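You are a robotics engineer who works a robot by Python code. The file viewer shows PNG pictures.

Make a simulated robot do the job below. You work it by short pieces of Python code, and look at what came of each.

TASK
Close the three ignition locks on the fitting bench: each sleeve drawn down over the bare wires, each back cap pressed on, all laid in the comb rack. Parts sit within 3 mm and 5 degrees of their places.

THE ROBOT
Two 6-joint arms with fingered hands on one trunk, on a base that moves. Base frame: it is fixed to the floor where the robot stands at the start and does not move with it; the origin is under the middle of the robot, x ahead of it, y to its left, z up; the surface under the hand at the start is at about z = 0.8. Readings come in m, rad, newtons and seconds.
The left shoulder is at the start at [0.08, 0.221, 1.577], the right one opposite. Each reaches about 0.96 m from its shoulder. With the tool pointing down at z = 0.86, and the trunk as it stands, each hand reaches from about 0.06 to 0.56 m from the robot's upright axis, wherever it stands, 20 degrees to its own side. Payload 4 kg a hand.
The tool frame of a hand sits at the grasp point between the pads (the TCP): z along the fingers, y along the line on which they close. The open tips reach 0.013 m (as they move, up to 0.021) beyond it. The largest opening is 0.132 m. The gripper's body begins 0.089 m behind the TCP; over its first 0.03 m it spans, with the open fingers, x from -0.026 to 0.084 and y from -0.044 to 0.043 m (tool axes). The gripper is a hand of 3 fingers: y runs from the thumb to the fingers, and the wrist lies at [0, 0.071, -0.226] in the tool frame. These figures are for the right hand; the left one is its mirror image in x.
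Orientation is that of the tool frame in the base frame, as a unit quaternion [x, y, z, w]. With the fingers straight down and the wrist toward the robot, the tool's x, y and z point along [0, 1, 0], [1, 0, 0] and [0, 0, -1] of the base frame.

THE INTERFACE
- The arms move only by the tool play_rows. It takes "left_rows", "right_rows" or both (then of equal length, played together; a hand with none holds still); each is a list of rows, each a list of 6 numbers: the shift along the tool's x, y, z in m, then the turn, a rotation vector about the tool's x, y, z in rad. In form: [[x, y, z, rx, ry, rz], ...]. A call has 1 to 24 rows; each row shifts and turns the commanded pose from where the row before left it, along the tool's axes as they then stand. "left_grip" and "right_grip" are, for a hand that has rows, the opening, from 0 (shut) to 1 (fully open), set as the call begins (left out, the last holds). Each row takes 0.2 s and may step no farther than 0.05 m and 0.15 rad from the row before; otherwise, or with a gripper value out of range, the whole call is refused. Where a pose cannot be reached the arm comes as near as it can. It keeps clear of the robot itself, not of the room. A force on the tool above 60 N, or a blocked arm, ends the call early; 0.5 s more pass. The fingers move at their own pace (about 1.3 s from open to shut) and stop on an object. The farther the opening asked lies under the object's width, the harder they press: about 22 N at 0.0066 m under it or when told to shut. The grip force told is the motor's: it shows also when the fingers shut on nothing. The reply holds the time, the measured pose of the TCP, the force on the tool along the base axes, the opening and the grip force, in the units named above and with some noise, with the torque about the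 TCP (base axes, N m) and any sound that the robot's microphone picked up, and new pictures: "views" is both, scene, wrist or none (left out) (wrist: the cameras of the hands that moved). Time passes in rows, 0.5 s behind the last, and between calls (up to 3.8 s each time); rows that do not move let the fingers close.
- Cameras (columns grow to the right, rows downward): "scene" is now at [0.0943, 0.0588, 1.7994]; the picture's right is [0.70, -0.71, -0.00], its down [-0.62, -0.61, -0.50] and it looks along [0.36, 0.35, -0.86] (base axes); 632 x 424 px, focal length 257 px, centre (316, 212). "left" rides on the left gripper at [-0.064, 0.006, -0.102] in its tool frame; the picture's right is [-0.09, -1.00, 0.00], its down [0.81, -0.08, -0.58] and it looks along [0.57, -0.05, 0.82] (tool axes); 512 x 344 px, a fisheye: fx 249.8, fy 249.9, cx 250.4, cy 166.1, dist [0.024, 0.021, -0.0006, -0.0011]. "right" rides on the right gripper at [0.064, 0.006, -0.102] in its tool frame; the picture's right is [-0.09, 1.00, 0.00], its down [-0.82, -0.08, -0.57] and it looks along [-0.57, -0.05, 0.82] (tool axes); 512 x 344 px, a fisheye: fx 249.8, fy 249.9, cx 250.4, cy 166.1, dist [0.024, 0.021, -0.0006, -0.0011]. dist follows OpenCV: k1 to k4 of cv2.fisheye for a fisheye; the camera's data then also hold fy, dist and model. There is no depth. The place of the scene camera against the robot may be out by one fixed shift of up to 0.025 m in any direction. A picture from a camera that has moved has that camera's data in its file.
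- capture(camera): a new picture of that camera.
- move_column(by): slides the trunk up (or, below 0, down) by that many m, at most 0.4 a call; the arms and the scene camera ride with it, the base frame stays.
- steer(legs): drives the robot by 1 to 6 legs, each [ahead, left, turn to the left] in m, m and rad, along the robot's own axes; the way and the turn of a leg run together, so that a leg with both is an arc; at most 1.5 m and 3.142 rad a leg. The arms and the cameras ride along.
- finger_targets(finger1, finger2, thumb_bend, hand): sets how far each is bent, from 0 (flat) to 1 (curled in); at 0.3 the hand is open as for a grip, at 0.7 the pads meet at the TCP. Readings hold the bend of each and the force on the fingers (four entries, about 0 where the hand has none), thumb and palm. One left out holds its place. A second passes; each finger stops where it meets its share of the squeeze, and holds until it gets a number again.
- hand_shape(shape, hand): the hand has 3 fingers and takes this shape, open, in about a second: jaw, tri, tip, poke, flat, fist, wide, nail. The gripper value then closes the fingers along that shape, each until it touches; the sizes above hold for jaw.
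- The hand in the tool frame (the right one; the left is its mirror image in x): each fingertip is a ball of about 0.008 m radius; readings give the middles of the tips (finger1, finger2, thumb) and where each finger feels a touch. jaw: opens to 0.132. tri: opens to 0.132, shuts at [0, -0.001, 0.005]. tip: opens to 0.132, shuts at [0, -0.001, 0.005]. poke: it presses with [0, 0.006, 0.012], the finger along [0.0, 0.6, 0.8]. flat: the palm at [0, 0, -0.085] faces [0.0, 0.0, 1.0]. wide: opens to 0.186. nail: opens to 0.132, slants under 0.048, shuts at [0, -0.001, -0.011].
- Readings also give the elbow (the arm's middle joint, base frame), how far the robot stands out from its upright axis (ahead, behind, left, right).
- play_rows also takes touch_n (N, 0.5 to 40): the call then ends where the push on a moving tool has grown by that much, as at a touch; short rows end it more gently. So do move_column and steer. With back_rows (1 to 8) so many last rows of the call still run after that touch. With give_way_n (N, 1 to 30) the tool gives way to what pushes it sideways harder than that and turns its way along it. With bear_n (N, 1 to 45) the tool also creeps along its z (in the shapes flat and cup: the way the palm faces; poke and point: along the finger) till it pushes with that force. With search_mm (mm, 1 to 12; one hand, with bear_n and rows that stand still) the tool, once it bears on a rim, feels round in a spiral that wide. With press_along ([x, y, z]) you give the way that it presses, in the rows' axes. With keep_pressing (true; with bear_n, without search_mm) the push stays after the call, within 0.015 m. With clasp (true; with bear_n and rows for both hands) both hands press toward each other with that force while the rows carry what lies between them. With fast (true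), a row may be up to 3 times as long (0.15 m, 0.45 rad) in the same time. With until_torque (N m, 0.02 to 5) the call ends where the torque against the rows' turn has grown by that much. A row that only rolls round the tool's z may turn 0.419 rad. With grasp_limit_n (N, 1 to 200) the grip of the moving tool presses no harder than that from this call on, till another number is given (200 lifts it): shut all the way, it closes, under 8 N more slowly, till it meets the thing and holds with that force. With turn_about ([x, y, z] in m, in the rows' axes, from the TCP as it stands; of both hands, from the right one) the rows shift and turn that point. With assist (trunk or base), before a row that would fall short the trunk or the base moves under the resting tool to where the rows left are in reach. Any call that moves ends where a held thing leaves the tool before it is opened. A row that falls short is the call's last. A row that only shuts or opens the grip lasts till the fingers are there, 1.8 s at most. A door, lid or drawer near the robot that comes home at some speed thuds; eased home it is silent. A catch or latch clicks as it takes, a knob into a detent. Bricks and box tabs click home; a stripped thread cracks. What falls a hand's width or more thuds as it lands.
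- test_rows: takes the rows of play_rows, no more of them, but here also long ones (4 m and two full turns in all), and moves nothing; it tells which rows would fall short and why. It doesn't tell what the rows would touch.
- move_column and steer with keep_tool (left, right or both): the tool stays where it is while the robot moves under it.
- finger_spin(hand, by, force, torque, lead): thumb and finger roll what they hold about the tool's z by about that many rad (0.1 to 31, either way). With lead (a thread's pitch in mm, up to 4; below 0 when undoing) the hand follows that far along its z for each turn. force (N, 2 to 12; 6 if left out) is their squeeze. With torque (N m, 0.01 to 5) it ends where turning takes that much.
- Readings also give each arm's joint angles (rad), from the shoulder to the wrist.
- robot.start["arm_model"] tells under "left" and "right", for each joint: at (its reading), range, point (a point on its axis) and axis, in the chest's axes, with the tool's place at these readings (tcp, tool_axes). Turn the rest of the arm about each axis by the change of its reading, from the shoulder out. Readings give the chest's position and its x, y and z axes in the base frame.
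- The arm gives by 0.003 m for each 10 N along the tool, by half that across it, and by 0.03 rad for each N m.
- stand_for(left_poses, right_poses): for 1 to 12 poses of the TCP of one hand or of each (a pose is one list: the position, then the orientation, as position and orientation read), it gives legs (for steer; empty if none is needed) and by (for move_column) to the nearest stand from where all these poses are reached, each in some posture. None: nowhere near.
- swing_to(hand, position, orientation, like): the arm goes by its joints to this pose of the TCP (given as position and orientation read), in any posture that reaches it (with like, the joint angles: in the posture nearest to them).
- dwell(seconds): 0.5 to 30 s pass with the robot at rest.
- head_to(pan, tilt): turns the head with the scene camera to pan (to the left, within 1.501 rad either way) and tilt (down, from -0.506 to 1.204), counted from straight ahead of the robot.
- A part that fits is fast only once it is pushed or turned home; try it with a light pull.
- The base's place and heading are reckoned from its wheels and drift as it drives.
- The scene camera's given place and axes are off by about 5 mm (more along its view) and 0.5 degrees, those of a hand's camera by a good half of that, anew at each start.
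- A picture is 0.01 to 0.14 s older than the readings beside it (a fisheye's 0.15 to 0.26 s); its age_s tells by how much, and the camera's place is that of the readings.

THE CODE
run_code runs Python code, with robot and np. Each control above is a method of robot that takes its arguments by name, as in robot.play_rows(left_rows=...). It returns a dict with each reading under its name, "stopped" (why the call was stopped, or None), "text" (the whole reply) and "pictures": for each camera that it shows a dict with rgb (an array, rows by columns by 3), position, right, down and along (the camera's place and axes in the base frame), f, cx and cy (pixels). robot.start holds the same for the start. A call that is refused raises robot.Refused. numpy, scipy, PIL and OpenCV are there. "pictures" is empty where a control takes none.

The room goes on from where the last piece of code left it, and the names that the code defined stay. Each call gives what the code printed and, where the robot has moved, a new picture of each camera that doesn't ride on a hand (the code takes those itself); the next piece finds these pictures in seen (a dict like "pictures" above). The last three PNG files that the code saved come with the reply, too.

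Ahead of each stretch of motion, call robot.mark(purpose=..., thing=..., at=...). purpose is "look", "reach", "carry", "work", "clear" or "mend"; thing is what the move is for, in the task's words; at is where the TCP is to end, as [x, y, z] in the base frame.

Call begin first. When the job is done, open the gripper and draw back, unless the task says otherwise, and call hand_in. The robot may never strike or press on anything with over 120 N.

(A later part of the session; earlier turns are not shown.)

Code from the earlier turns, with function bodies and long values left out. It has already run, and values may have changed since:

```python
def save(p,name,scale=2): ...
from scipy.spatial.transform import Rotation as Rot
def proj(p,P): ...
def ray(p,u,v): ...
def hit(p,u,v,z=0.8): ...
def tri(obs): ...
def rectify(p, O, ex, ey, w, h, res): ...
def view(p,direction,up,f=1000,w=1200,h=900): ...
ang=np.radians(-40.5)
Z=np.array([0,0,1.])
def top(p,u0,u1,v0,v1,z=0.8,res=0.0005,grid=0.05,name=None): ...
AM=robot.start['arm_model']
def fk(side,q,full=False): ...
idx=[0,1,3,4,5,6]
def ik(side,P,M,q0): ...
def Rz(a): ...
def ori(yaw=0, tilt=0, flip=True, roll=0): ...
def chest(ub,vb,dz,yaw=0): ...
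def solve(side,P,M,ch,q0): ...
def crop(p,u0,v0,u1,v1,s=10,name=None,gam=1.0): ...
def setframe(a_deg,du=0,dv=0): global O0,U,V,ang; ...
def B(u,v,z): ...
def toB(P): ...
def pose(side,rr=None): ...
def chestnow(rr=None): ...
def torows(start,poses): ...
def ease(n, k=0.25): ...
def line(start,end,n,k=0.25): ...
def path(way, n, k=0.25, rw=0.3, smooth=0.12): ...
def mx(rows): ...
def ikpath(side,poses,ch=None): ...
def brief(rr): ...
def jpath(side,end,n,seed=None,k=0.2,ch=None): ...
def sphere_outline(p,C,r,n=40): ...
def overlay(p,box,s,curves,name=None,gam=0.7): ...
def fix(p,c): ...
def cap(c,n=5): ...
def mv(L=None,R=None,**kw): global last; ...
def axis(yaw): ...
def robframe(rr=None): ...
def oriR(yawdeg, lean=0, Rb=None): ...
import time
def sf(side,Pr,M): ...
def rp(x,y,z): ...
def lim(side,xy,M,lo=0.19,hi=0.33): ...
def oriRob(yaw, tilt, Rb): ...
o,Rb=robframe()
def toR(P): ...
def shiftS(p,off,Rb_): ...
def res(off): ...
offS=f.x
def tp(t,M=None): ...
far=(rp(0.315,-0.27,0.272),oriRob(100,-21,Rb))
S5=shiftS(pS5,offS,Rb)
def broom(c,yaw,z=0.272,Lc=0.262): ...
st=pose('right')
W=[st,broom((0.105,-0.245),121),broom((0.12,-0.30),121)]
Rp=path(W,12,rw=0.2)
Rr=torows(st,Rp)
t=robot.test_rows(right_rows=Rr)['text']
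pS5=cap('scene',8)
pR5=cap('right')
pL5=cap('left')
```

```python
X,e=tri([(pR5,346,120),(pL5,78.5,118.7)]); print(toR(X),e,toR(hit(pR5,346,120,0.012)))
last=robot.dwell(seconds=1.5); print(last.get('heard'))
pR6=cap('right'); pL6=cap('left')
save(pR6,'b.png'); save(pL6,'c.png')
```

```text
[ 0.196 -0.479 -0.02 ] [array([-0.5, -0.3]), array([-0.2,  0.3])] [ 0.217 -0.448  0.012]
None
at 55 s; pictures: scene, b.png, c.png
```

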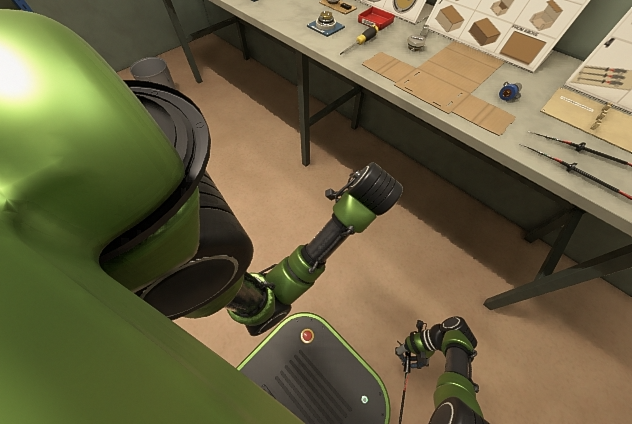

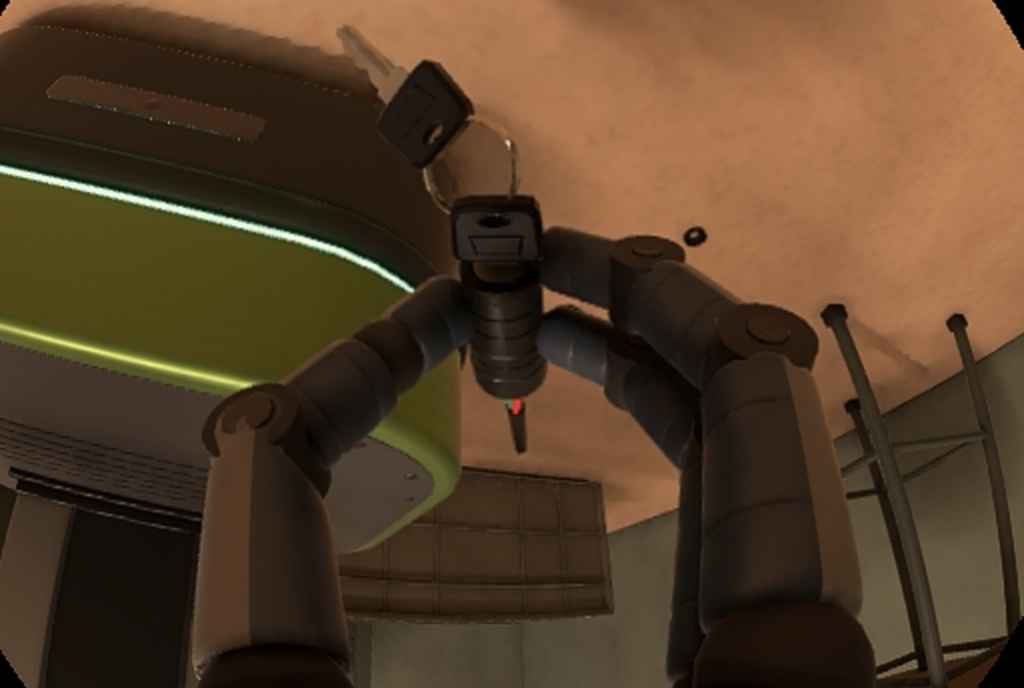

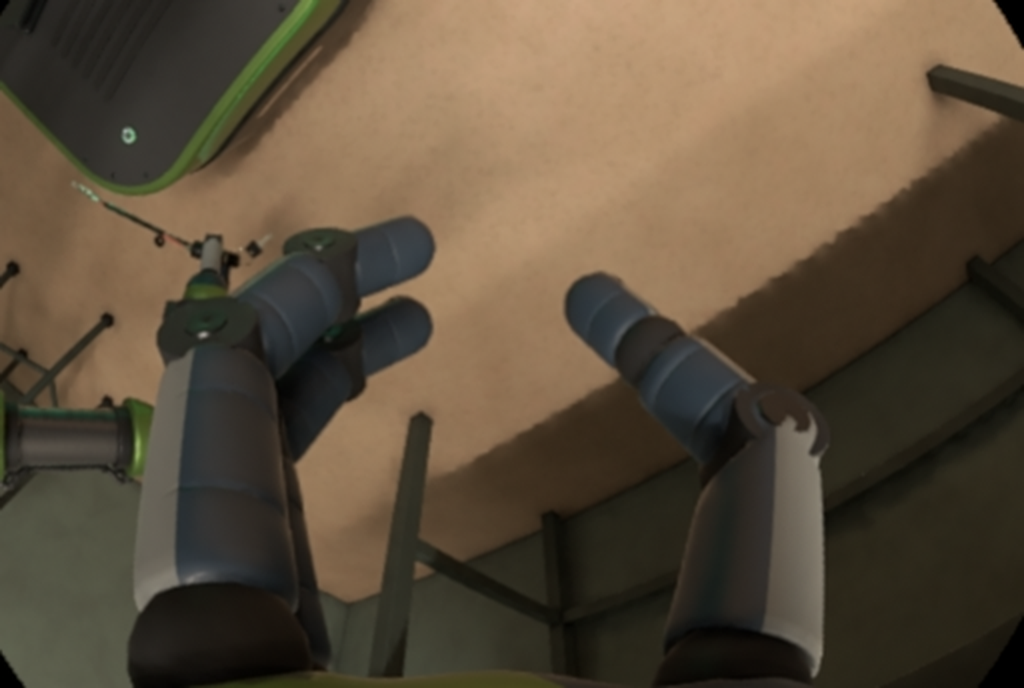

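```python
crop(pR6,325,100,375,140,16,'a.png',0.6)
capW=hit(pR6,347.6,118.2,0.005); print(toR(capW),toB(capW))
Rend=(rp(0.42,-0.25,0.68),oriRob(62,-30,Rb)); Lend=(rp(0.39,0.13,0.40),oriRob(35,0,Rb))
Rp=line(pose('right'),Rend,20); Lp=line(pose('left'),Lend,20)
print(ikpath('right',Rp)[[0,6,12,19]]); print(ikpath('left',Lp)[[0,6,12,19]])
for dz in [-0.76,-0.8]:
    print(solve('left',rp(0.39,0.13,0.0),Lend[1],(o+[0,0,1.5774+dz],Rb),[-.2,0,0,1,0,-1,-2.3]))
t=robot.test_rows(right_rows=torows(pose('right'),Rp),left_rows=torows(pose('left'),Lp))['text']; print(t)
# base goal
hg=ang+np.radians(2); Rg=Rz(hg); og=np.r_[capW[:2],0]-Rg@[0.39,0.12,0]; print(toB(og),toR(og),hg-last['robot x, y, heading'][2])
```

```text
[ 0.217 -0.455  0.005] [ 0.718 -0.19   0.005]
[[-0.081  0.221  0.     0.711  0.481 -1.568  1.103  0.   ]
 [ 0.071  0.072  0.     1.307  0.614 -1.918  1.49   0.   ]
 [ 0.196  0.064  0.     1.695  0.81  -2.007  2.019  0.037]
 [ 0.313  0.154  0.     1.92   0.983 -2.007  2.498  0.064]]
[[-0.168 -0.034  0.     2.334 -0.57  -1.806 -2.47   0.   ]
 [-0.261 -0.177  0.     2.196 -0.569 -1.588 -2.289  0.   ]
 [-0.381 -0.249  0.     1.953 -0.606 -1.353 -2.069  0.   ]
 [-0.487 -0.231  0.     1.676 -0.668 -1.174 -1.864  0.   ]]
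(array([-0.473, -0.048,  0.   ,  1.048, -0.863, -0.841, -1.513]), np.float64(1.793594280231397e-11))
(array([-0.472, -0.123,  0.   ,  1.266, -0.778, -0.939, -1.649]), np.float64(6.686250660990515e-09))
right hand would fall short: row 10, 11, 12, 13, 14, 15, 16, 17, 18, 19 (row 10: joint 5 at its end (1 is at the shoulder); short by 0.023 m and 0.052 rad; the last pose is in reach with the trunk moved by 0.15 m; with assist the robot looks for a place from which the rows are in reach)
left fingertips at the last pose, as now bent (base frame): [[0.086, -0.115, 0.395], [0.11, -0.117, 0.395], [0.103, -0.066, 0.396]]
right fingertips at the last pose, as now bent (base frame): [[0.423, -0.325, 0.67], [0.403, -0.333, 0.681], [0.403, -0.301, 0.677]]
[ 0.332 -0.324  0.   ] [ 0.077 -0.072  0.   ] -1.5196258048718763
at 55 s; pictures: scene, a.png
```

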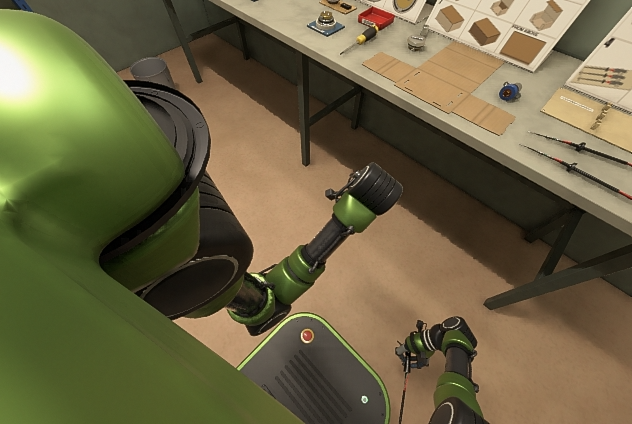

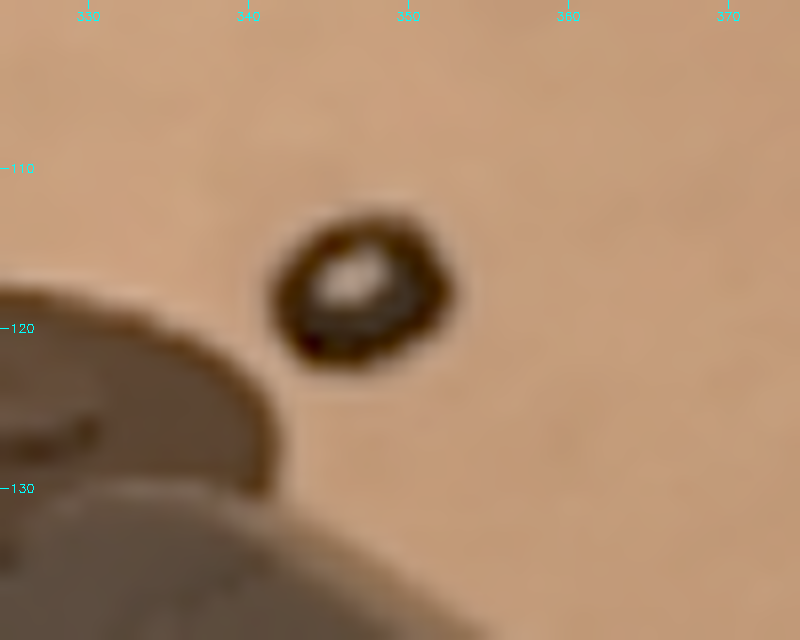

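```python
best=None
for pos,yaw,tl in [((0.38,-0.30,0.66),45,-25),((0.40,-0.32,0.65),45,-22),((0.38,-0.32,0.64),40,-22)]:
    Rend=(rp(*pos),oriRob(yaw,tl,Rb)); Rp=line(pose('right'),Rend,20)
    t=robot.test_rows(right_rows=torows(pose('right'),Rp),left_rows=torows(pose('left'),Lp))['text']; print(ikpath('right',Rp)[[6,12,19]],t[:150])
    if t.startswith('every'): best=Rp; break
print(np.array([toR(p+m@np.array([-0.25,0,0.19])) for p,m in Rp])[::2])
```

```text
[[ 0.141  0.015  0.     1.364  0.619 -1.881  1.492  0.   ]
 [ 0.367 -0.029  0.     1.809  0.803 -2.007  2.006  0.013]
 [ 0.534  0.03   0.     2.08   0.924 -2.007  2.479  0.033]] right hand would fall short: row 12, 13, 14, 15, 16, 17, 19 (row 12: joint 5 at its end (1 is at the shoulder); short by 0.019 m and 0.052 rad; the la
[[ 0.154  0.026  0.     1.347  0.607 -1.869  1.469  0.   ]
 [ 0.39   0.004  0.     1.77   0.782 -2.007  1.954  0.007]
 [ 0.553  0.081  0.     2.015  0.891 -2.007  2.406  0.023]] right hand would fall short: row 13, 14, 15, 16, 18 (row 13: joint 5 at its end (1 is at the shoulder); short by 0.027 m and 0.07 rad; the last pose i
[[ 0.164  0.008  0.     1.358  0.613 -1.853  1.479  0.   ]
 [ 0.426 -0.035  0.     1.8    0.786 -2.     1.966  0.   ]
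 [ 0.604  0.025  0.     2.068  0.885 -2.007  2.425  0.012]] right hand would fall short: row 15, 17 (row 15: joint 5 at its end (1 is at the shoulder); short by 0.014 m and 0.035 rad; the last pose is in reach 
[[ 0.082 -0.318  0.189]
 [ 0.071 -0.303  0.215]
 [ 0.059 -0.275  0.257]
 [ 0.054 -0.242  0.302]
 [ 0.058 -0.209  0.348]
 [ 0.071 -0.177  0.393]
 [ 0.093 -0.146  0.439]
 [ 0.123 -0.12   0.485]
 [ 0.157 -0.099  0.527]
 [ 0.18  -0.09   0.552]]
at 55 s; pictures: scene
```

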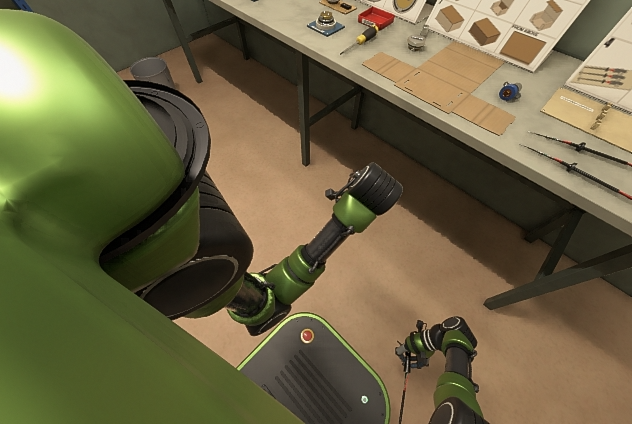

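```python
st=pose('right')
Rend=(rp(0.41,-0.32,0.64),oriRob(26,-21,Rb))
Rp=path([st,(rp(0.36,-0.21,0.40),oriRob(100,-21,Rb)),(rp(0.39,-0.29,0.54),oriRob(55,-21,Rb)),Rend],20)
Rr=torows(st,Rp); print(mx(Rr),ikpath('right',Rp)[[6,12,19]])
print(np.array([toR(p+m@np.array([-0.25,0,0.19])) for p,m in Rp])[::2])
t=robot.test_rows(right_rows=Rr,left_rows=torows(pose('left'),Lp))['text']; print(t[:200])
if t.startswith('every'):
    robot.mark(purpose="mend",thing="back cap of the third lock",at=list(capW+[0,0,0.13]))
    mv(L=Lp,R=Rp)
    dl=toR(og); dh=hg-last['robot x, y, heading'][2]
    # a leg is an arc along the robot's own axes
    Vm=np.array([[np.sin(dh),-(1-np.cos(dh))],[1-np.cos(dh),np.sin(dh)]])/dh
    leg=np.linalg.solve(Vm,dl[:2]); print(leg)
    last=robot.steer(legs=[[float(leg[0]),float(leg[1]),float(dh)]]); print(last['stopped'],last['robot x, y, heading'],og,hg)
    o,Rb=robframe()
    pL7=cap('left'); save(pL7,'a.png'); print(toR(capW))
```

```text
(20, np.float64(0.0305), np.float64(0.107)) [[ 0.177  0.006  0.     1.443  0.63  -1.913  1.531  0.   ]
 [ 0.46  -0.005  0.     1.798  0.796 -1.938  2.054  0.   ]
 [ 0.596  0.039  0.     2.075  0.813 -1.876  2.581  0.   ]]
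[[ 0.082 -0.318  0.191]
 [ 0.074 -0.304  0.224]
 [ 0.065 -0.278  0.278]
 [ 0.063 -0.242  0.328]
 [ 0.073 -0.201  0.368]
 [ 0.097 -0.16   0.406]
 [ 0.133 -0.123  0.444]
 [ 0.181 -0.088  0.485]
 [ 0.235 -0.062  0.524]
 [ 0.27  -0.051  0.547]]
every row is in reach
left fingertips at the last pose, as now bent (base frame): [[0.086, -0.115, 0.395], [0.11, -0.117, 0.395], [0.103, -0.066, 0.396]]
right fingertips at the last pose, as now bent
stopped: None clock 59.8
left B [0.136, -0.0072, 0.3983] F [ 0.2 -1.  -0.5] T [-0.    0.04 -0.03] gap 0.0325 grip 0.0 ff [0.0, 0.0, 0.0, 0.1, 0.0, 0.0] 
   q [-0.492, -0.237, 0.0, 1.681, -0.67, -1.176, -1.854] tips [[-0.0115, 0.0249, 0.0055], [0.0114, 0.0245, 0.0053], [-0.0001, -0.0247, 0.004]]
right B [0.5861, 0.0068, 0.6387] F [-0.1 -0.6 -1.4] T [-0.   -0.03 -0.01] gap 0.016 grip 21.8 ff [11.8, 9.2, 0.0, 0.0, 20.6, 0.0] 
   q [0.6, 0.033, 0.0, 2.08, 0.815, -1.876, 2.574] tips [[0.0126, 0.0146, 0.0043], [-0.0115, 0.0146, 0.005], [0.0001, -0.0158, 0.0045]]
right_touch : [[0.0132, 0.0096, 0.0035], [-0.0116, 0.0095, 0.0068], [0.0003, -0.0101, 0.0039]]
left joints allow a turn about the tool's z of : [0.698, -1.396]
right joints allow a turn about the tool's z of : [0.524, -0.349]
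[0.116 0.001]
None [0.0507, -0.456, -0.66] [ 0.051 -0.461  0.   ] -0.6536258048718764
[0.393 0.118 0.005]
at 64 s; pictures: scene, a.png
```

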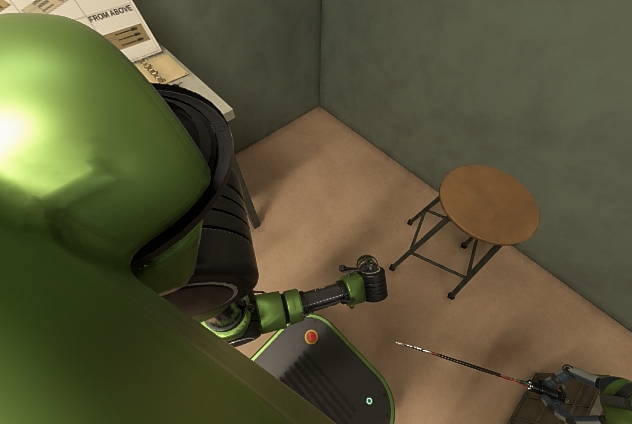

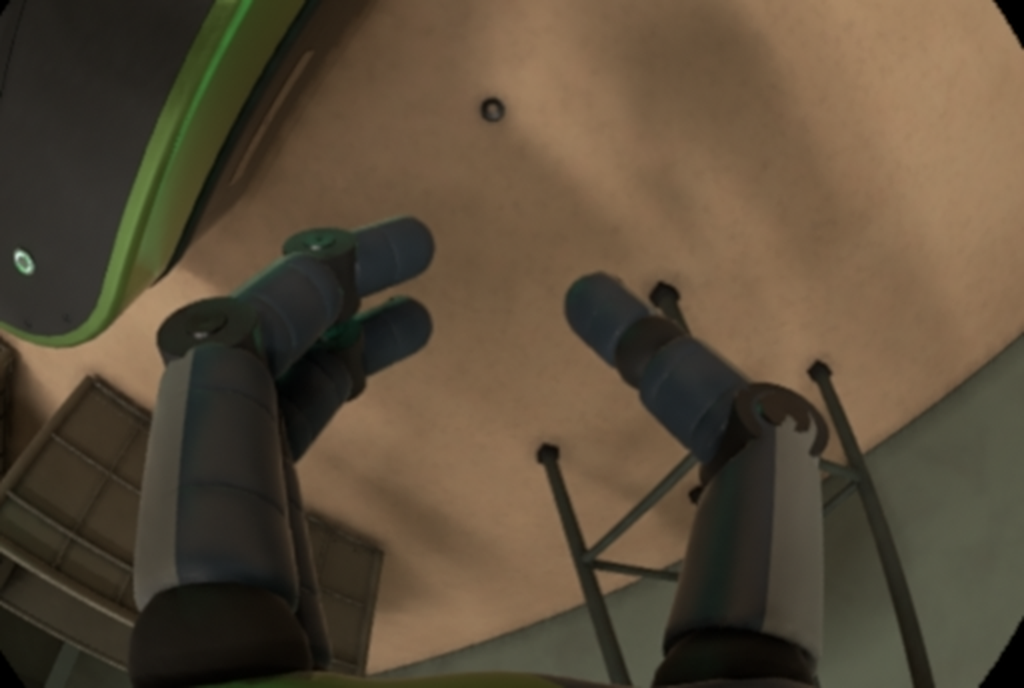

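```python
print(toR(hit(pL7,246.2,54.8,0.005)))
last=robot.move_column(by=-0.27); print(last['stopped'])
last=robot.hand_shape(shape='nail',hand='left'); brief(last)
pL8=cap('left'); save(pL8,'a.png')
```

```text
[0.396 0.107 0.005]
None
stopped: None clock 68.7
left B [0.7131, -0.181, 0.1308] F [-0.9  0.   0.2] T [ 0.01 -0.    0.01] gap 0.1322 grip 0.1 ff [0.1, 0.0, 0.0, 0.0, 0.1, 0.1] 
   q [-0.492, -0.236, 0.0, 1.674, -0.672, -1.171, -1.85] tips [[-0.0121, 0.0712, 0.0059], [0.0114, 0.0719, 0.0073], [-0.0004, -0.0748, 0.0051]]
right B [0.7466, -0.6312, 0.3703] F [ 0.5 -0.2 -1. ] T [-0.03 -0.03 -0.01] gap 0.0158 grip 21.8 ff [10.3, 9.6, 0.0, 0.0, 20.3, 0.0] 
   q [0.599, 0.031, 0.0, 2.077, 0.815, -1.873, 2.571] tips [[0.0126, 0.0146, 0.0043], [-0.0125, 0.0142, 0.0045], [-0.0005, -0.0165, 0.0037]]
right_touch : [[0.0127, 0.0103, 0.0028], [-0.0124, 0.0092, 0.0069], [0.0004, -0.0096, 0.0043]]
at 69 s; pictures: scene, a.png
```

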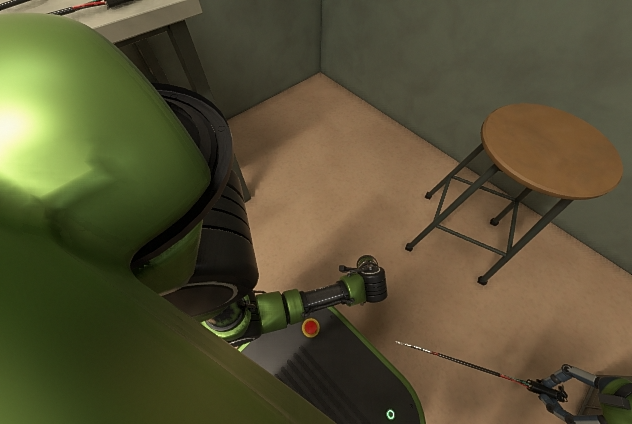

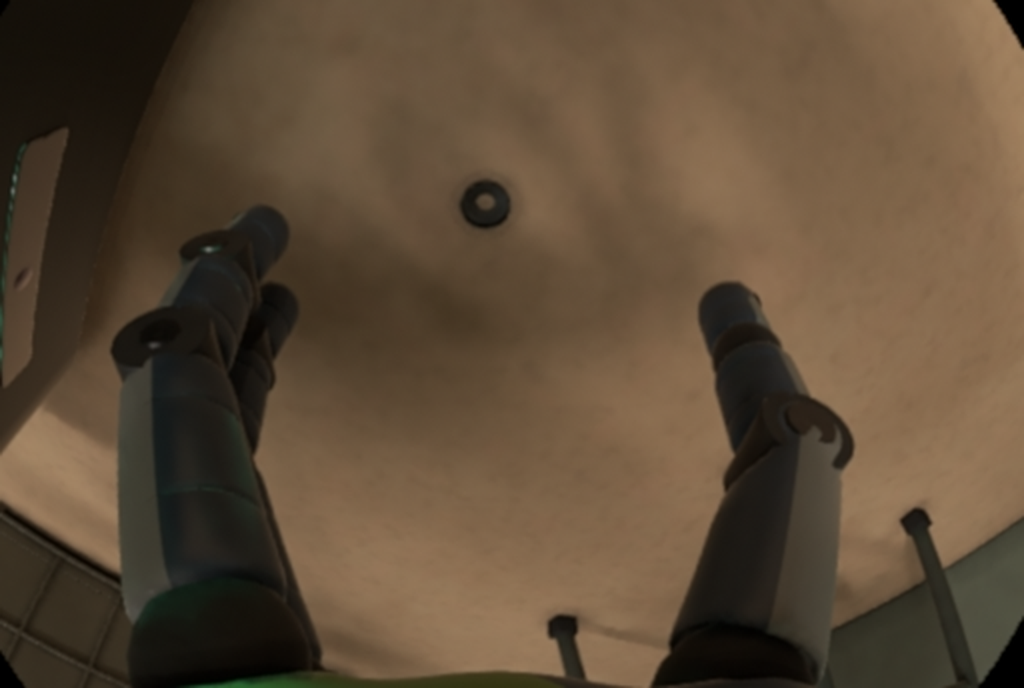

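```python
crop(pL8,220,80,266,124,18,'b.png',0.45)
X,e=tri([(pL7,246.2,54.8),(pL8,242.6,101.7)]); print(toR(X),e)
capW=hit(pL8,242.6,101.7,0.004); print(toR(capW))
P,M=pose('left'); ML=oriRob(35,0,Rb)
robot.mark(purpose="mend",thing="back cap of the third lock",at=list(capW))
mv(L=line((P,M),(np.r_[capW[:2],0.04],ML),7),left_grip=0.29)
pL9=cap('left',8); crop(pL9,160,85,350,200,7,'a.png',0.45)
```

```text
[0.396 0.107 0.005] [array([0.2, 0. ]), array([-0.3, -0.1])]
[0.396 0.107 0.004]
stopped: None clock 70.7
left B [0.7211, -0.1977, 0.0486] F [ 0.4 -0.6 -0.1] T [-0.02 -0.01  0.  ] gap 0.0391 grip 0.0 ff [0.1, 0.1, 0.0, 0.1, 0.1, 0.0] 
   q [-0.532, -0.115, 0.0, 1.309, -0.763, -1.012, -1.634] tips [[-0.0127, 0.0268, -0.0107], [0.0121, 0.0267, -0.0105], [-0.0002, -0.0284, -0.0114]]
right B [0.7466, -0.6312, 0.3701] F [ 0.2  0.  -0.1] T [-0.03 -0.01  0.01] gap 0.0158 grip 22.2 ff [10.4, 9.6, 0.0, 0.1, 20.3, 0.0] 
   q [0.599, 0.031, 0.0, 2.077, 0.815, -1.873, 2.569] tips [[0.0126, 0.0146, 0.0043], [-0.0125, 0.0142, 0.0045], [-0.0005, -0.0165, 0.0037]]
left hand out of reach, approached as far as the arm can : row 7 (row 7: the arm would meet the robot's body; short by 0.007 m and 0.0 rad)
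right_touch : [[0.0118, 0.0102, 0.0029], [-0.0123, 0.0089, 0.0066], [0.0005, -0.0101, 0.0042]]
left joints allow a turn about the tool's z of : [0.0, -5.236]
at 71 s; pictures: scene, b.png, a.png
```

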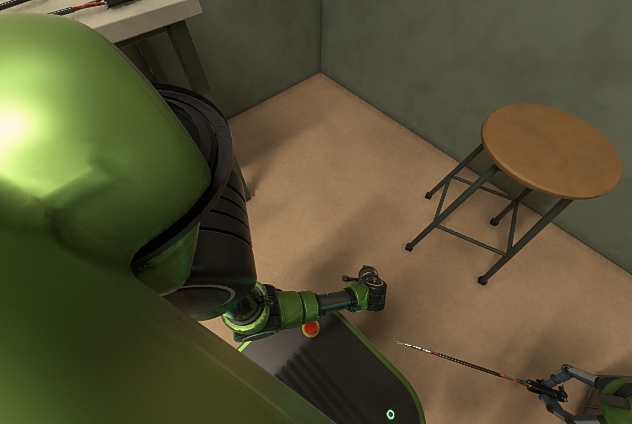

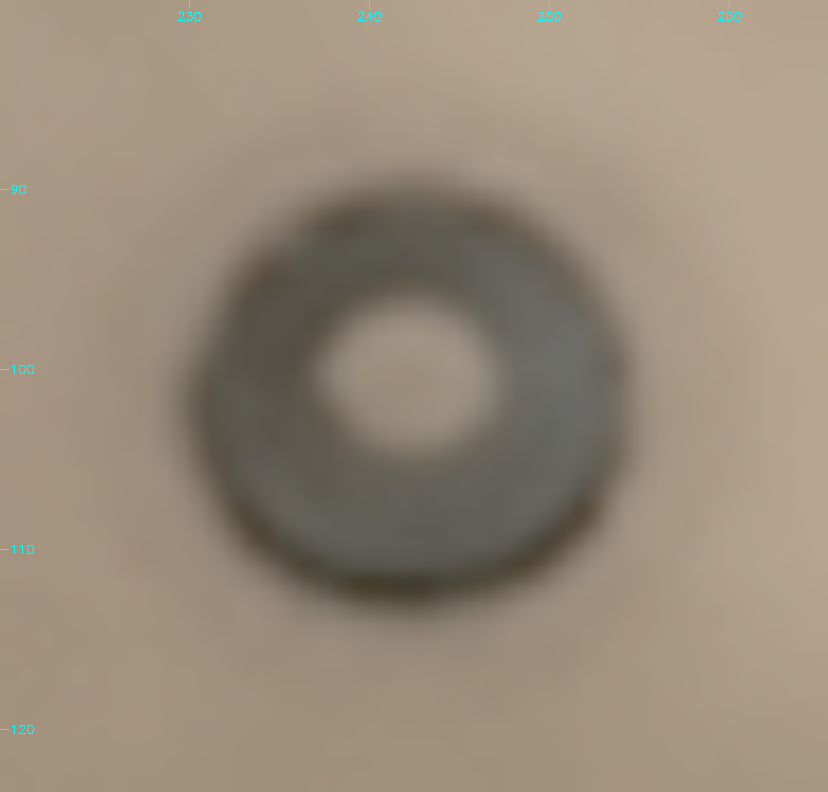

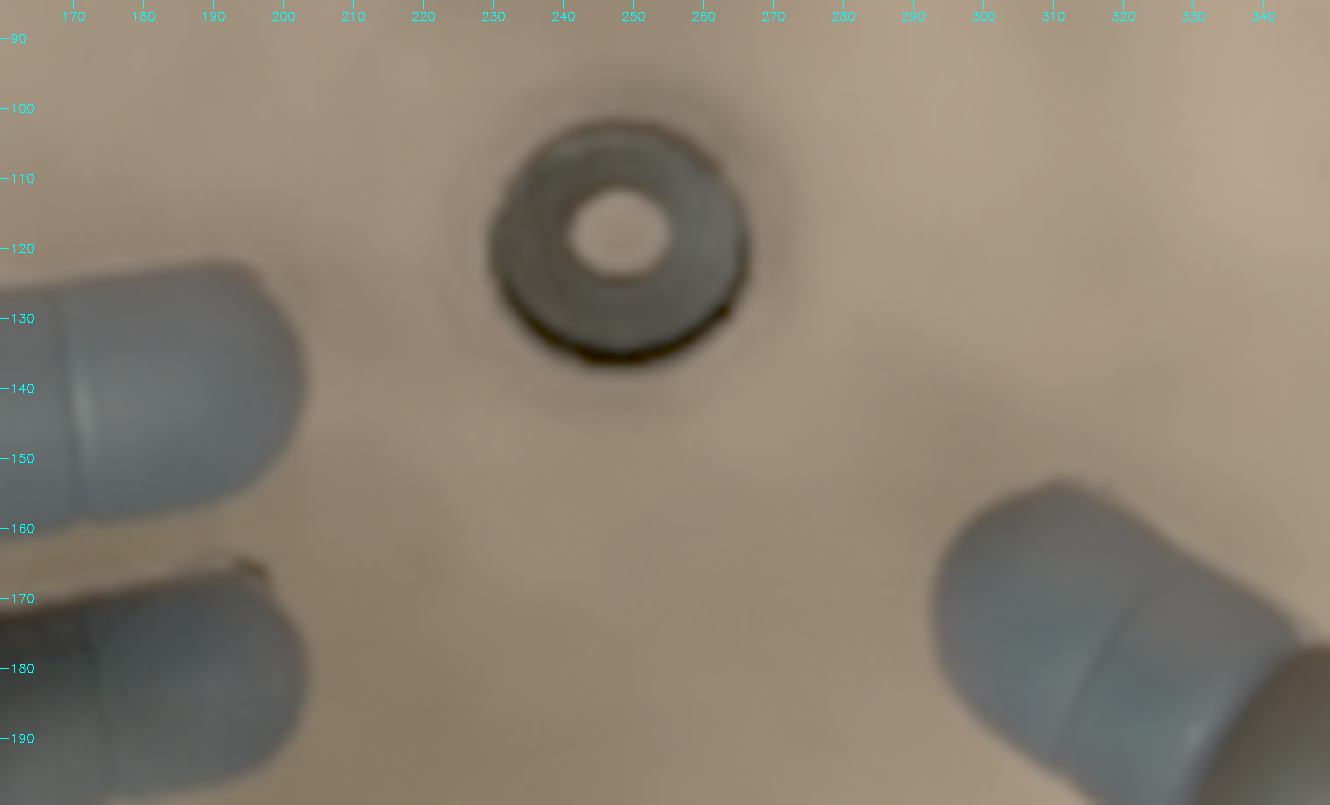

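```python
capW=hit(pL9,248.1,119.3,0.005); print(toR(capW),toR(hit(pL9,248.1,117.8,0.0)))
for yw in [60,75,90,105]:
    Mt=oriRob(yw,0,Rb); Pt=np.r_[capW[:2],0]-0.0015*Mt[:,1]
    pp=[(Pt+0.03*Z,Mt),(Pt+0.01*Z,Mt),(Pt-0.012*Z,Mt)]
    print(yw,robot.test_rows(left_rows=torows(pose('left'),pp))['text'].split('\n')[0][:200],ikpath('left',pp)[-1])
```

```text
[0.397 0.107 0.005] [0.398 0.106 0.   ]
60 left hand would fall short: row 1, 2, 3 (row 1: the arm would meet the robot's body; short by 0.019 m and 0.436 rad; no clear posture reaches the last pose from here; it does with the base 0.0 m ahead [-0.549  0.116  0.     0.827 -0.793 -1.119 -1.12   0.   ]
75 left hand would fall short: row 1, 2, 3 (row 1: the arm would meet the robot's body; short by 0.019 m and 0.681 rad; no clear posture reaches the last pose from here; it does with the base 0.0 m ahead [-0.541  0.18   0.     0.739 -0.709 -1.241 -0.942  0.   ]
90 every row is in reach [-0.521  0.249  0.     0.638 -0.609 -1.333 -0.765  0.   ]
105 every row is in reach [-0.493  0.322  0.     0.52  -0.494 -1.389 -0.587  0.   ]
at 71 s; pictures: scene
```

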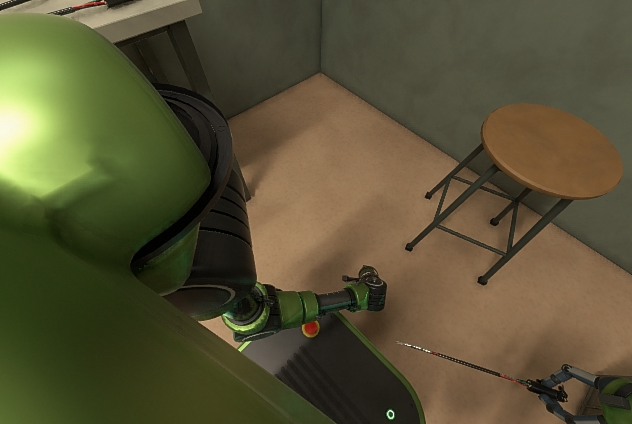

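```python
def segd(p1,q1,p2,q2):
    s=np.linspace(0,1,9)[:,None]; A=p1+s*(q1-p1); Bq=p2+s*(q2-p2)
    return np.sqrt(((A[:,None]-Bq[None])**2).sum(-1).min())
def caps_(side,q):
    P,M,pt=fk(side,q,True); sx=1 if side=='right' else -1
    T=lambda x,y,z:P+M@np.array([sx*x,y,z])
    return [(pt[1],pt[3],0.06),(pt[3],pt[5],0.052),(pt[5],pt[5],0.068),(pt[5],T(0,0.005,-0.11),0.043),(T(0.064,0.006,-0.11),T(0.04,0.01,-0.14),0.025),(T(0,0.05,-0.09),T(0,0.045,-0.02),0.025),(T(0,-0.05,-0.09),T(0,-0.045,-0.02),0.018)]
def clear(A,Bc): return min(segd(a[0],a[1],b[0],b[1])-a[2]-b[2] for a in A for b in Bc)
def margin(side,q):
    rg=np.array(AM[side]['range'])[idx]; return np.min(np.minimum(q[idx]-rg[:,0],rg[:,1]-q[idx]))
def Lori(d,rho,th=32):
    # rho=0: lead passes under the hand, camera on top
    up=Z-d*d[2]; up/=np.linalg.norm(up); up=Rot.from_rotvec(d*np.radians(rho)).apply(up)
    t=np.radians(th); z=np.cos(t)*d-np.sin(t)*up; x=-np.sin(t)*d-np.cos(t)*up
    return np.stack([x,np.cross(z,x),z],1)
def Rori(d,roll,lift=19,pit=19):
    n=np.cross(d,Z); n/=np.linalg.norm(n); b=Rot.from_rotvec(n*np.radians(lift)).apply(d)
    dn=np.cross(b,n); dn=dn if dn[2]<0 else -dn
    dn=Rot.from_rotvec(b*np.radians(roll)).apply(dn)
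    t=np.radians(pit); x=-np.cos(t)*b+np.sin(t)*dn; z=np.sin(t)*b+np.cos(t)*dn
    return np.stack([x,np.cross(z,x),z],1),b
import itertools
t0=time.time(); zc=np.array([0.004,0,1.377]); res_=[]
for hd in [30,50,70,90,110]:
    d=np.array([np.cos(np.radians(hd)),np.sin(np.radians(hd)),0])
    for c in [(0.6,0.15,0.95),(0.6,0.3,0.95),(0.5,0.3,0.95),(0.5,0.15,0.95),(0.68,0.1,0.95)]:
        c=np.array(c)-zc; Ls=[]; Rs=[]
        for rho in [-90,-60,-30,0,30,60,90]:
            M=Lori(d,rho); Pl=c+0.009*M[:,2]
            q,e=ik('left',Pl,M,[-.4,0,0,1.8,0.5,-1,0])
            if e<1e-3 and margin('left',q)>0.08: Ls.append((rho,q))
        if not Ls: continue
        for roll in [-70,-35,0,35,70]:
            M,b=Rori(d,roll)
            for s7 in [2.5]:
                P1=c-0.275*d-0.035*b-0.005*M[:,2]
                q,e=ik('right',P1,M,[0,0,0,1.8,0.5,-1.2,s7])
                if e<1e-3 and margin('right',q)>0.08:
                    q2,e2=ik('right',P1+0.09*d,M,q)
                    if e2<1e-3: Rs.append((roll,q,q2))
        for (rho,ql),(roll,q,q2) in itertools.product(Ls,Rs):
            cl=clear(caps_('left',ql),caps_('right',q2)); res_.append((round(cl,3),hd,tuple(np.round(c+zc,2)),rho,roll,round(min(margin('left',ql),margin('right',q),margin('right',q2)),2),ql,q))
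res_.sort(key=lambda r:-min(r[0],0.06)-0.1*r[5])
print(len(res_),time.time()-t0)
for r_ in res_[:14]: print(r_[:2],np.array(r_[2]),r_[3:])
```

```text
133 23.423068284988403
(np.float64(0.035), 50) [0.68 0.1  0.95] (60, -70, np.float64(0.54), array([-0.516,  0.699,  0.   ,  0.843, -0.703, -1.463,  2.195]), array([-0.778, -0.318,  0.   ,  1.741,  1.109,  1.428,  2.272]))
(np.float64(0.031), 50) [0.68 0.1  0.95] (30, -70, np.float64(0.57), array([-0.494,  0.462,  0.   ,  1.29 , -0.643, -1.217,  2.378]), array([-0.778, -0.318,  0.   ,  1.741,  1.109,  1.428,  2.272]))
(np.float64(0.018), 70) [0.6  0.3  0.95] (30, -70, np.float64(0.65), array([-0.198,  0.236,  0.   ,  1.625, -0.649, -1.335,  2.353]), array([-0.946, -0.199,  0.   ,  1.643,  1.069,  1.26 ,  2.339]))
(np.float64(0.021), 70) [0.5  0.15 0.95] (0, -70, np.float64(0.48), array([-0.643, -0.033,  0.   ,  1.897,  2.139,  1.277, -0.104]), array([-0.889, -0.657,  0.   ,  1.933,  1.005,  1.296,  2.518]))
(np.float64(0.031), 70) [0.5  0.15 0.95] (30, -70, np.float64(0.38), array([-0.598,  0.145,  0.   ,  1.746, -0.797, -1.611,  2.619]), array([-0.889, -0.657,  0.   ,  1.933,  1.005,  1.296,  2.518]))
(np.float64(0.039), 70) [0.6  0.15 0.95] (60, -70, np.float64(0.28), array([-0.472,  0.581,  0.   ,  1.047, -0.704, -1.727,  2.37 ]), array([-0.483, -0.458,  0.   ,  1.836,  0.825,  0.923,  2.697]))
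(np.float64(0.021), 70) [0.5  0.3  0.95] (0, -70, np.float64(0.45), array([-0.23 , -0.206,  0.   ,  2.066,  2.38 ,  0.967, -0.379]), array([-1.272, -0.316,  0.   ,  1.74 ,  1.136,  1.558,  2.209]))
(np.float64(0.021), 50) [0.68 0.1  0.95] (0, -70, np.float64(0.43), array([-0.465,  0.271,  0.   ,  1.517,  2.436,  0.84 , -0.422]), array([-0.778, -0.318,  0.   ,  1.741,  1.109,  1.428,  2.272]))
(np.float64(0.017), 70) [0.6  0.3  0.95] (0, -70, np.float64(0.44), array([-0.173,  0.054,  0.   ,  1.798,  2.422,  0.924, -0.422]), array([-0.946, -0.199,  0.   ,  1.643,  1.069,  1.26 ,  2.339]))
(np.float64(0.031), 70) [0.6  0.15 0.95] (30, -70, np.float64(0.3), array([-0.488,  0.374,  0.   ,  1.426, -0.767, -1.473,  2.608]), array([-0.483, -0.458,  0.   ,  1.836,  0.825,  0.923,  2.697]))
(np.float64(0.022), 70) [0.6  0.3  0.95] (60, -70, np.float64(0.37), array([-0.217,  0.417,  0.   ,  1.313, -0.705, -1.639,  2.111]), array([-0.946, -0.199,  0.   ,  1.643,  1.069,  1.26 ,  2.339]))
(np.float64(0.013), 70) [0.5  0.3  0.95] (30, -70, np.float64(0.45), array([-0.252, -0.018,  0.   ,  1.938, -0.667, -1.413,  2.357]), array([-1.272, -0.316,  0.   ,  1.74 ,  1.136,  1.558,  2.209]))
(np.float64(0.021), 110) [0.6  0.15 0.95] (0, -70, np.float64(0.35), array([-0.476,  0.583,  0.   ,  1.033,  1.989,  1.632,  0.356]), array([ 0.149,  0.195,  0.   ,  1.203,  2.356, -0.86 ,  1.346]))
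(np.float64(-0.011), 70) [0.6  0.3  0.95] (-30, -70, np.float64(0.66), array([-0.149, -0.085,  0.   ,  1.801,  1.89 ,  0.537,  0.397]), array([-0.946, -0.199,  0.   ,  1.643,  1.069,  1.26 ,  2.339]))
at 71 s; pictures: none, as the robot has not moved
```

```python
t0=time.time(); res2=[]
for hd in [30,50,70,90]:
    d=np.array([np.cos(np.radians(hd)),np.sin(np.radians(hd)),0])
    for c in [(0.6,0.15,0.92),(0.6,0.3,0.92),(0.52,0.22,0.92),(0.68,0.1,0.92),(0.68,0.22,0.92)]:
        c=np.array(c)-zc; Ls=[]; Rs=[]
        for rho in [-90,-60,-30,0,30,60,90]:
            M=Lori(d,rho,27); Pl=c+0.009*M[:,2]
            for sd_ in [[-.4,0,0,1.8,-0.7,-1.3,2.3],[-.4,0,0,1.8,2.2,1,0],[-.4,0,0,1.8,0.7,1,2]]:
                q,e=ik('left',Pl,M,sd_)
                if e<1e-3 and margin('left',q)>0.08: Ls.append((rho,q)); break
        if not Ls: continue
        for roll in [-40,-20,0,20]:
            M,b=Rori(d,roll)
            P1=c-0.275*d-0.035*b-0.005*M[:,2]
            q,e=ik('right',P1,M,[-.3,0,0,1.8,0.3,-1.0,-2.5])
            if e<1e-3 and margin('right',q)>0.08:
                q2,e2=ik('right',P1+0.08*d,M,q)
                if e2<1e-3: Rs.append((roll,q,q2))
        for (rho,ql),(roll,q,q2) in itertools.product(Ls,Rs):
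            cl=clear(caps_('left',ql),caps_('right',q2)); res2.append((round(cl,3),hd,tuple(np.round(c+zc,2)),rho,roll,round(min(margin('left',ql),margin('right',q),margin('right',q2)),2),ql,q))
res2.sort(key=lambda r:-min(r[0],0.06)-0.1*r[5]+0.0004*abs(r[4]))
print(len(res2),time.time()-t0)
for r_ in res2[:16]: print(float(r_[0]),r_[1],np.array(r_[2]),r_[3],r_[4],float(r_[5]),r_[6],r_[7])
```

```text
366 21.793463945388794
0.032 70 [0.6  0.3  0.92] -90 20 0.63 [-0.185  0.064  0.     1.141  0.681  1.372  2.267] [-0.244  0.042  0.     1.919  0.25  -1.319 -2.296]
0.015 70 [0.6  0.3  0.92] -60 20 0.65 [-0.175 -0.061  0.     1.465  0.85   0.851  1.709] [-0.244  0.042  0.     1.919  0.25  -1.319 -2.296]
0.032 50 [0.68 0.1  0.92] -90 20 0.46 [-0.472  0.345  0.     0.753  0.638  1.422  2.379] [ 0.098 -0.135  0.     2.108  0.244 -1.328 -2.287]
0.032 50 [0.68 0.22 0.92] -90 20 0.45 [-0.208  0.194  0.     0.973  0.484  1.236  2.55 ] [-0.275 -0.106  0.     2.08   0.003 -1.286 -1.934]
0.032 70 [0.68 0.22 0.92] -90 20 0.44 [-0.323  0.42   0.     0.631  0.74   1.57   2.273] [-0.028  0.219  0.     1.696  0.379 -1.337 -2.508]
0.012 70 [0.68 0.22 0.92] 60 0 0.56 [-0.329  0.759  0.     0.618 -0.763 -1.398  2.376] [-0.113  0.03   0.     1.902  0.159 -1.026 -2.446]
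0.015 70 [0.6  0.3  0.92] -90 0 0.5 [-0.185  0.064  0.     1.141  0.681  1.372  2.267] [-0.389 -0.122  0.     2.065 -0.098 -1.028 -2.145]
0.015 70 [0.68 0.22 0.92] 60 -20 0.58 [-0.329  0.759  0.     0.618 -0.763 -1.398  2.376] [-0.242 -0.133  0.     1.971 -0.257 -0.653 -2.184]
0.032 70 [0.52 0.22 0.92] -90 20 0.4 [-0.483 -0.076  0.     1.298  0.81   1.55   2.049] [-0.044 -0.198  0.     2.167  0.366 -1.382 -2.474]
0.011 70 [0.6  0.3  0.92] 30 20 0.6 [-0.216  0.195  0.     1.549 -0.731 -1.21   2.403] [-0.244  0.042  0.     1.919  0.25  -1.319 -2.296]
0.005 70 [0.6  0.3  0.92] -30 20 0.65 [-0.179 -0.065  0.     1.652  1.566  0.581  0.684] [-0.244  0.042  0.     1.919  0.25  -1.319 -2.296]
0.005 70 [0.68 0.22 0.92] 0 0 0.56 [-0.324  0.308  0.     1.33   2.106  0.884 -0.096] [-0.113  0.03   0.     1.902  0.159 -1.026 -2.446]
0.032 70 [0.6  0.15 0.92] -90 20 0.36 [-0.542  0.237  0.     0.914  0.833  1.638  2.063] [ 0.152  0.024  0.     1.94   0.468 -1.451 -2.643]
0.015 70 [0.68 0.22 0.92] -90 0 0.44 [-0.323  0.42   0.     0.631  0.74   1.57   2.273] [-0.113  0.03   0.     1.902  0.159 -1.026 -2.446]
0.011 70 [0.6  0.3  0.92] 60 0 0.48 [-0.232  0.37   0.     1.274 -0.741 -1.527  2.122] [-0.389 -0.122  0.     2.065 -0.098 -1.028 -2.145]
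0.017 70 [0.68 0.22 0.92] 60 -40 0.58 [-0.329  0.759  0.     0.618 -0.763 -1.398  2.376] [-0.397 -0.225  0.     1.891 -1.262 -0.484 -1.315]
at 71 s; pictures: none, as the robot has not moved
```

```python
Mt=oriRob(92,0,Rb); Pt=np.r_[capW[:2],0]-0.0015*Mt[:,1]
st=pose('left')
Lp=path([st,(Pt+0.056*Z,oriRob(58,0,Rb)),(Pt+0.04*Z,oriRob(85,0,Rb)),(Pt+0.012*Z,Mt)],12,smooth=0.08)
Lr=torows(st,Lp); print(mx(Lr)); t=robot.test_rows(left_rows=Lr)['text']; print(t[:200])
if t.startswith('every'):
    mv(L=Lp)
    p=cap('left',8); P,M=pose('left')
    c=hit(p,*np.array([0,0])+proj(p,capW),0.005)
    tt=np.linspace(0,2*np.pi,40); ring=lambda C,r,e1=np.array([1,0,0]),e2=np.array([0,1,0]): C+r*(np.cos(tt)[:,None]*e1+np.sin(tt)[:,None]*e2)
    overlay(p,(160,85,350,200),7,[proj(p,ring(capW,0.012))],'a.png',0.45); print(M.T@(capW-P))
```

```text
(12, np.float64(0.0127), np.float64(0.1))
every row is in reach
left fingertips at the last pose, as now bent (base frame): [[0.405, -0.63, 0.022], [0.424, -0.644, 0.022], [0.447, -0.593, 0.024]]
stopped: None clock 74.5
left B [0.7246, -0.2027, 0.0115] F [ 0.6 -0.7  0.9] T [0.03 0.01 0.01] gap 0.0385 grip 0.0 ff [0.1, 0.1, 0.0, 0.0, 0.1, 0.1] 
   q [-0.529, 0.154, 0.0, 0.881, -0.583, -1.471, -0.819] tips [[-0.0127, 0.0268, -0.0107], [0.0121, 0.0267, -0.0105], [-0.0002, -0.0284, -0.0114]]
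right B [0.7466, -0.6314, 0.37] F [-0.1  0.2 -1.6] T [-0.03  0.03  0.01] gap 0.0158 grip 22.3 ff [10.3, 9.4, 0.0, 0.1, 20.3, 0.0] 
   q [0.6, 0.033, 0.0, 2.082, 0.817, -1.878, 2.576] tips [[0.0126, 0.0146, 0.0043], [-0.0125, 0.0142, 0.0045], [-0.0005, -0.0165, 0.0037]]
right_touch : [[0.0113, 0.0108, 0.0028], [-0.012, 0.0093, 0.0065], [-0.0001, -0.0096, 0.0042]]
left joints allow a turn about the tool's z of : [0.175, -3.665]
[-0.002 -0.001  0.006]
at 75 s; pictures: scene, a.png
```

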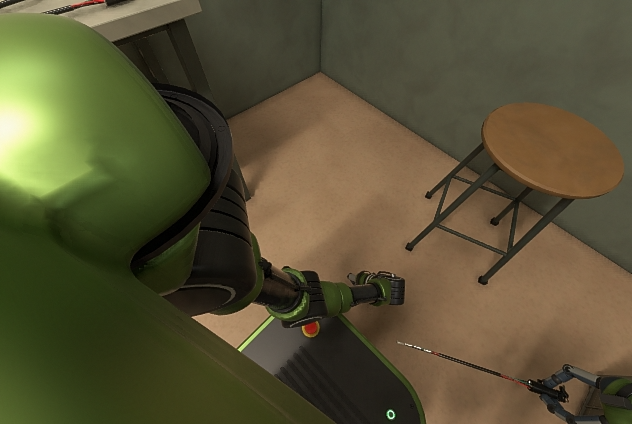

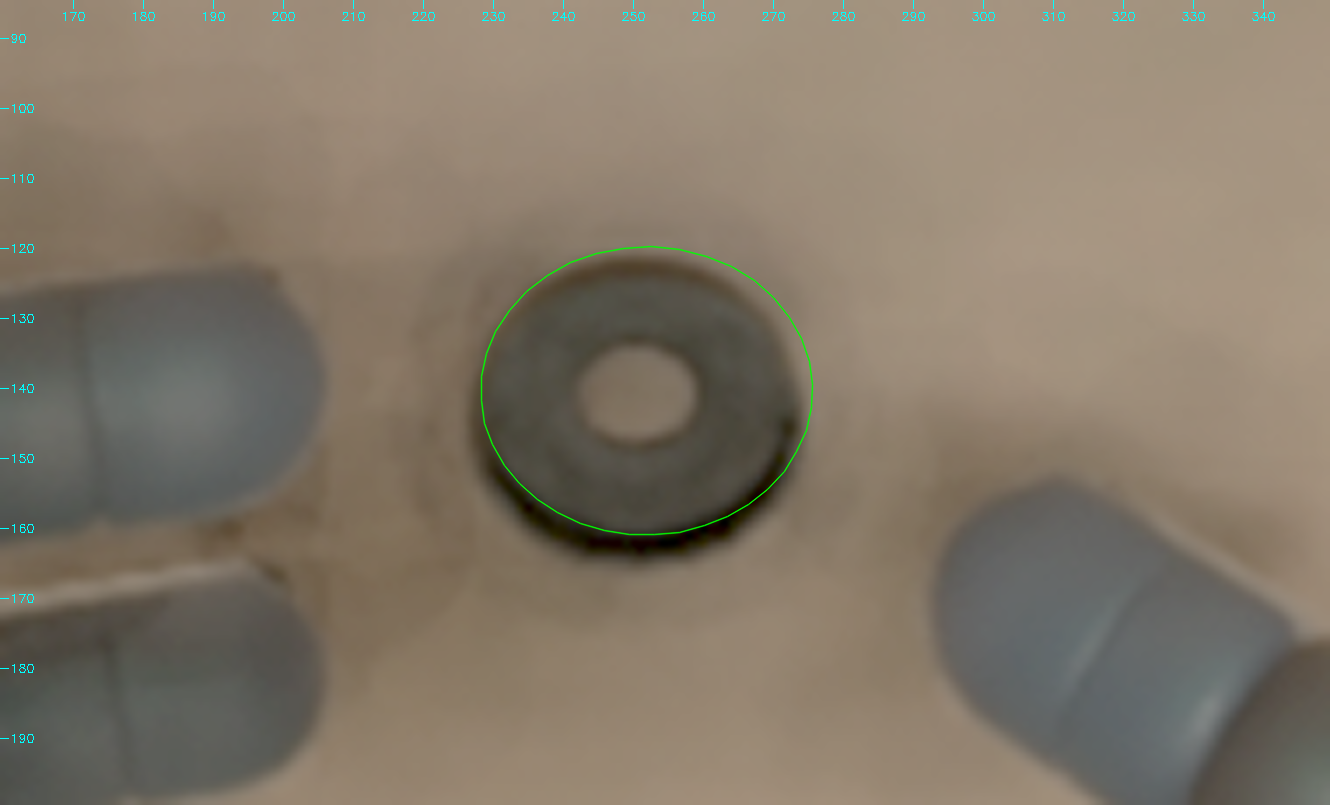

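```python
c=hit(p,250.6,142.5,0.005); P,M=pose('left'); dT=M.T@(c-P); print(dT)
sx,sy=float(dT[0]),float(dT[1]-0.0015)
last=robot.play_rows(left_rows=[[sx,sy,0.005,0,0,0]]+[[0,0,0.003,0,0,0]]*5,touch_n=2.5); brief(last)
if last['stopped']:
    last=robot.play_rows(left_rows=[[0]*6]*2,left_grip=0.0,grasp_limit_n=6,bear_n=3); brief(last)
p=cap('left',8); crop(p,160,95,350,220,7,'a.png',0.45)
```

```text
[-0.001 -0.     0.006]
stopped: stopped in row 6 (left hand): the force on the tool changed by as much as was asked; the commanded pose now lies on the row's line, as far along as the tool got clock 76.2
left B [0.7218, -0.1992, -0.0008] F [-0.2  0.4 -0.4] T [ 0.01 -0.02 -0.06] gap 0.0385 grip 0.1 ff [0.0, 0.0, 0.0, 0.0, 0.0, 0.0] 
   q [-0.525, 0.18, 0.0, 0.798, -0.588, -1.424, -0.789] tips [[-0.0127, 0.0268, -0.0107], [0.0121, 0.0267, -0.0105], [-0.0002, -0.0284, -0.0114]]
right B [0.746, -0.6294, 0.3704] F [ 0.1 -0.  -0.9] T [-0.01 -0.02  0.03] gap 0.0158 grip 22.0 ff [10.3, 9.5, 0.0, 0.0, 20.3, 0.0] 
   q [0.6, 0.033, 0.0, 2.082, 0.817, -1.878, 2.576] tips [[0.0126, 0.0146, 0.0043], [-0.0125, 0.0142, 0.0045], [-0.0005, -0.0165, 0.0037]]
right_touch : [[0.0111, 0.0102, 0.0034], [-0.0127, 0.0085, 0.0065], [0.0002, -0.0104, 0.0042]]
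left joints allow a turn about the tool's z of : [0.0, -3.491]
stopped in row 6 (left hand) : the force on the tool changed by as much as was asked; the commanded pose now lies on the row's line, as far along as the tool got
stopped: None clock 78.1
left B [0.7232, -0.2009, -0.0004] F [0.4 0.1 3. ] T [ 0.04  0.02 -0.04] gap 0.0132 grip 6.2 ff [3.2, 2.8, 0.1, 0.0, 5.4, 0.0] 
   q [-0.527, 0.185, 0.0, 0.792, -0.588, -1.422, -0.787] tips [[-0.0121, 0.0146, -0.0111], [0.0127, 0.0151, -0.0115], [0.0001, -0.0143, -0.0134]]
right B [0.746, -0.6295, 0.3705] F [ 0.3  0.6 -0.4] T [-0.    0.02 -0.01] gap 0.0159 grip 21.9 ff [10.1, 10.1, 0.1, 0.0, 20.7, 0.0] 
   q [0.6, 0.033, 0.0, 2.082, 0.817, -1.878, 2.576] tips [[0.0122, 0.0144, 0.0035], [-0.0125, 0.0142, 0.0045], [-0.0006, -0.0146, 0.0028]]
left_mean force : [0.1, -0.36, 1.81]
left_touch : [[-0.0069, 0.0104, -0.0021], [0.0068, 0.0098, -0.0032], [0.0021, -0.0099, -0.0041]]
right_mean force : [-0.19, 0.19, -0.33]
right_touch : [[0.0117, 0.0103, 0.0043], [-0.0122, 0.0087, 0.0071], [-0.0005, -0.01, 0.0043]]
left joints allow a turn about the tool's z of : [0.0, -3.491]
at 78 s; pictures: scene, a.png
```

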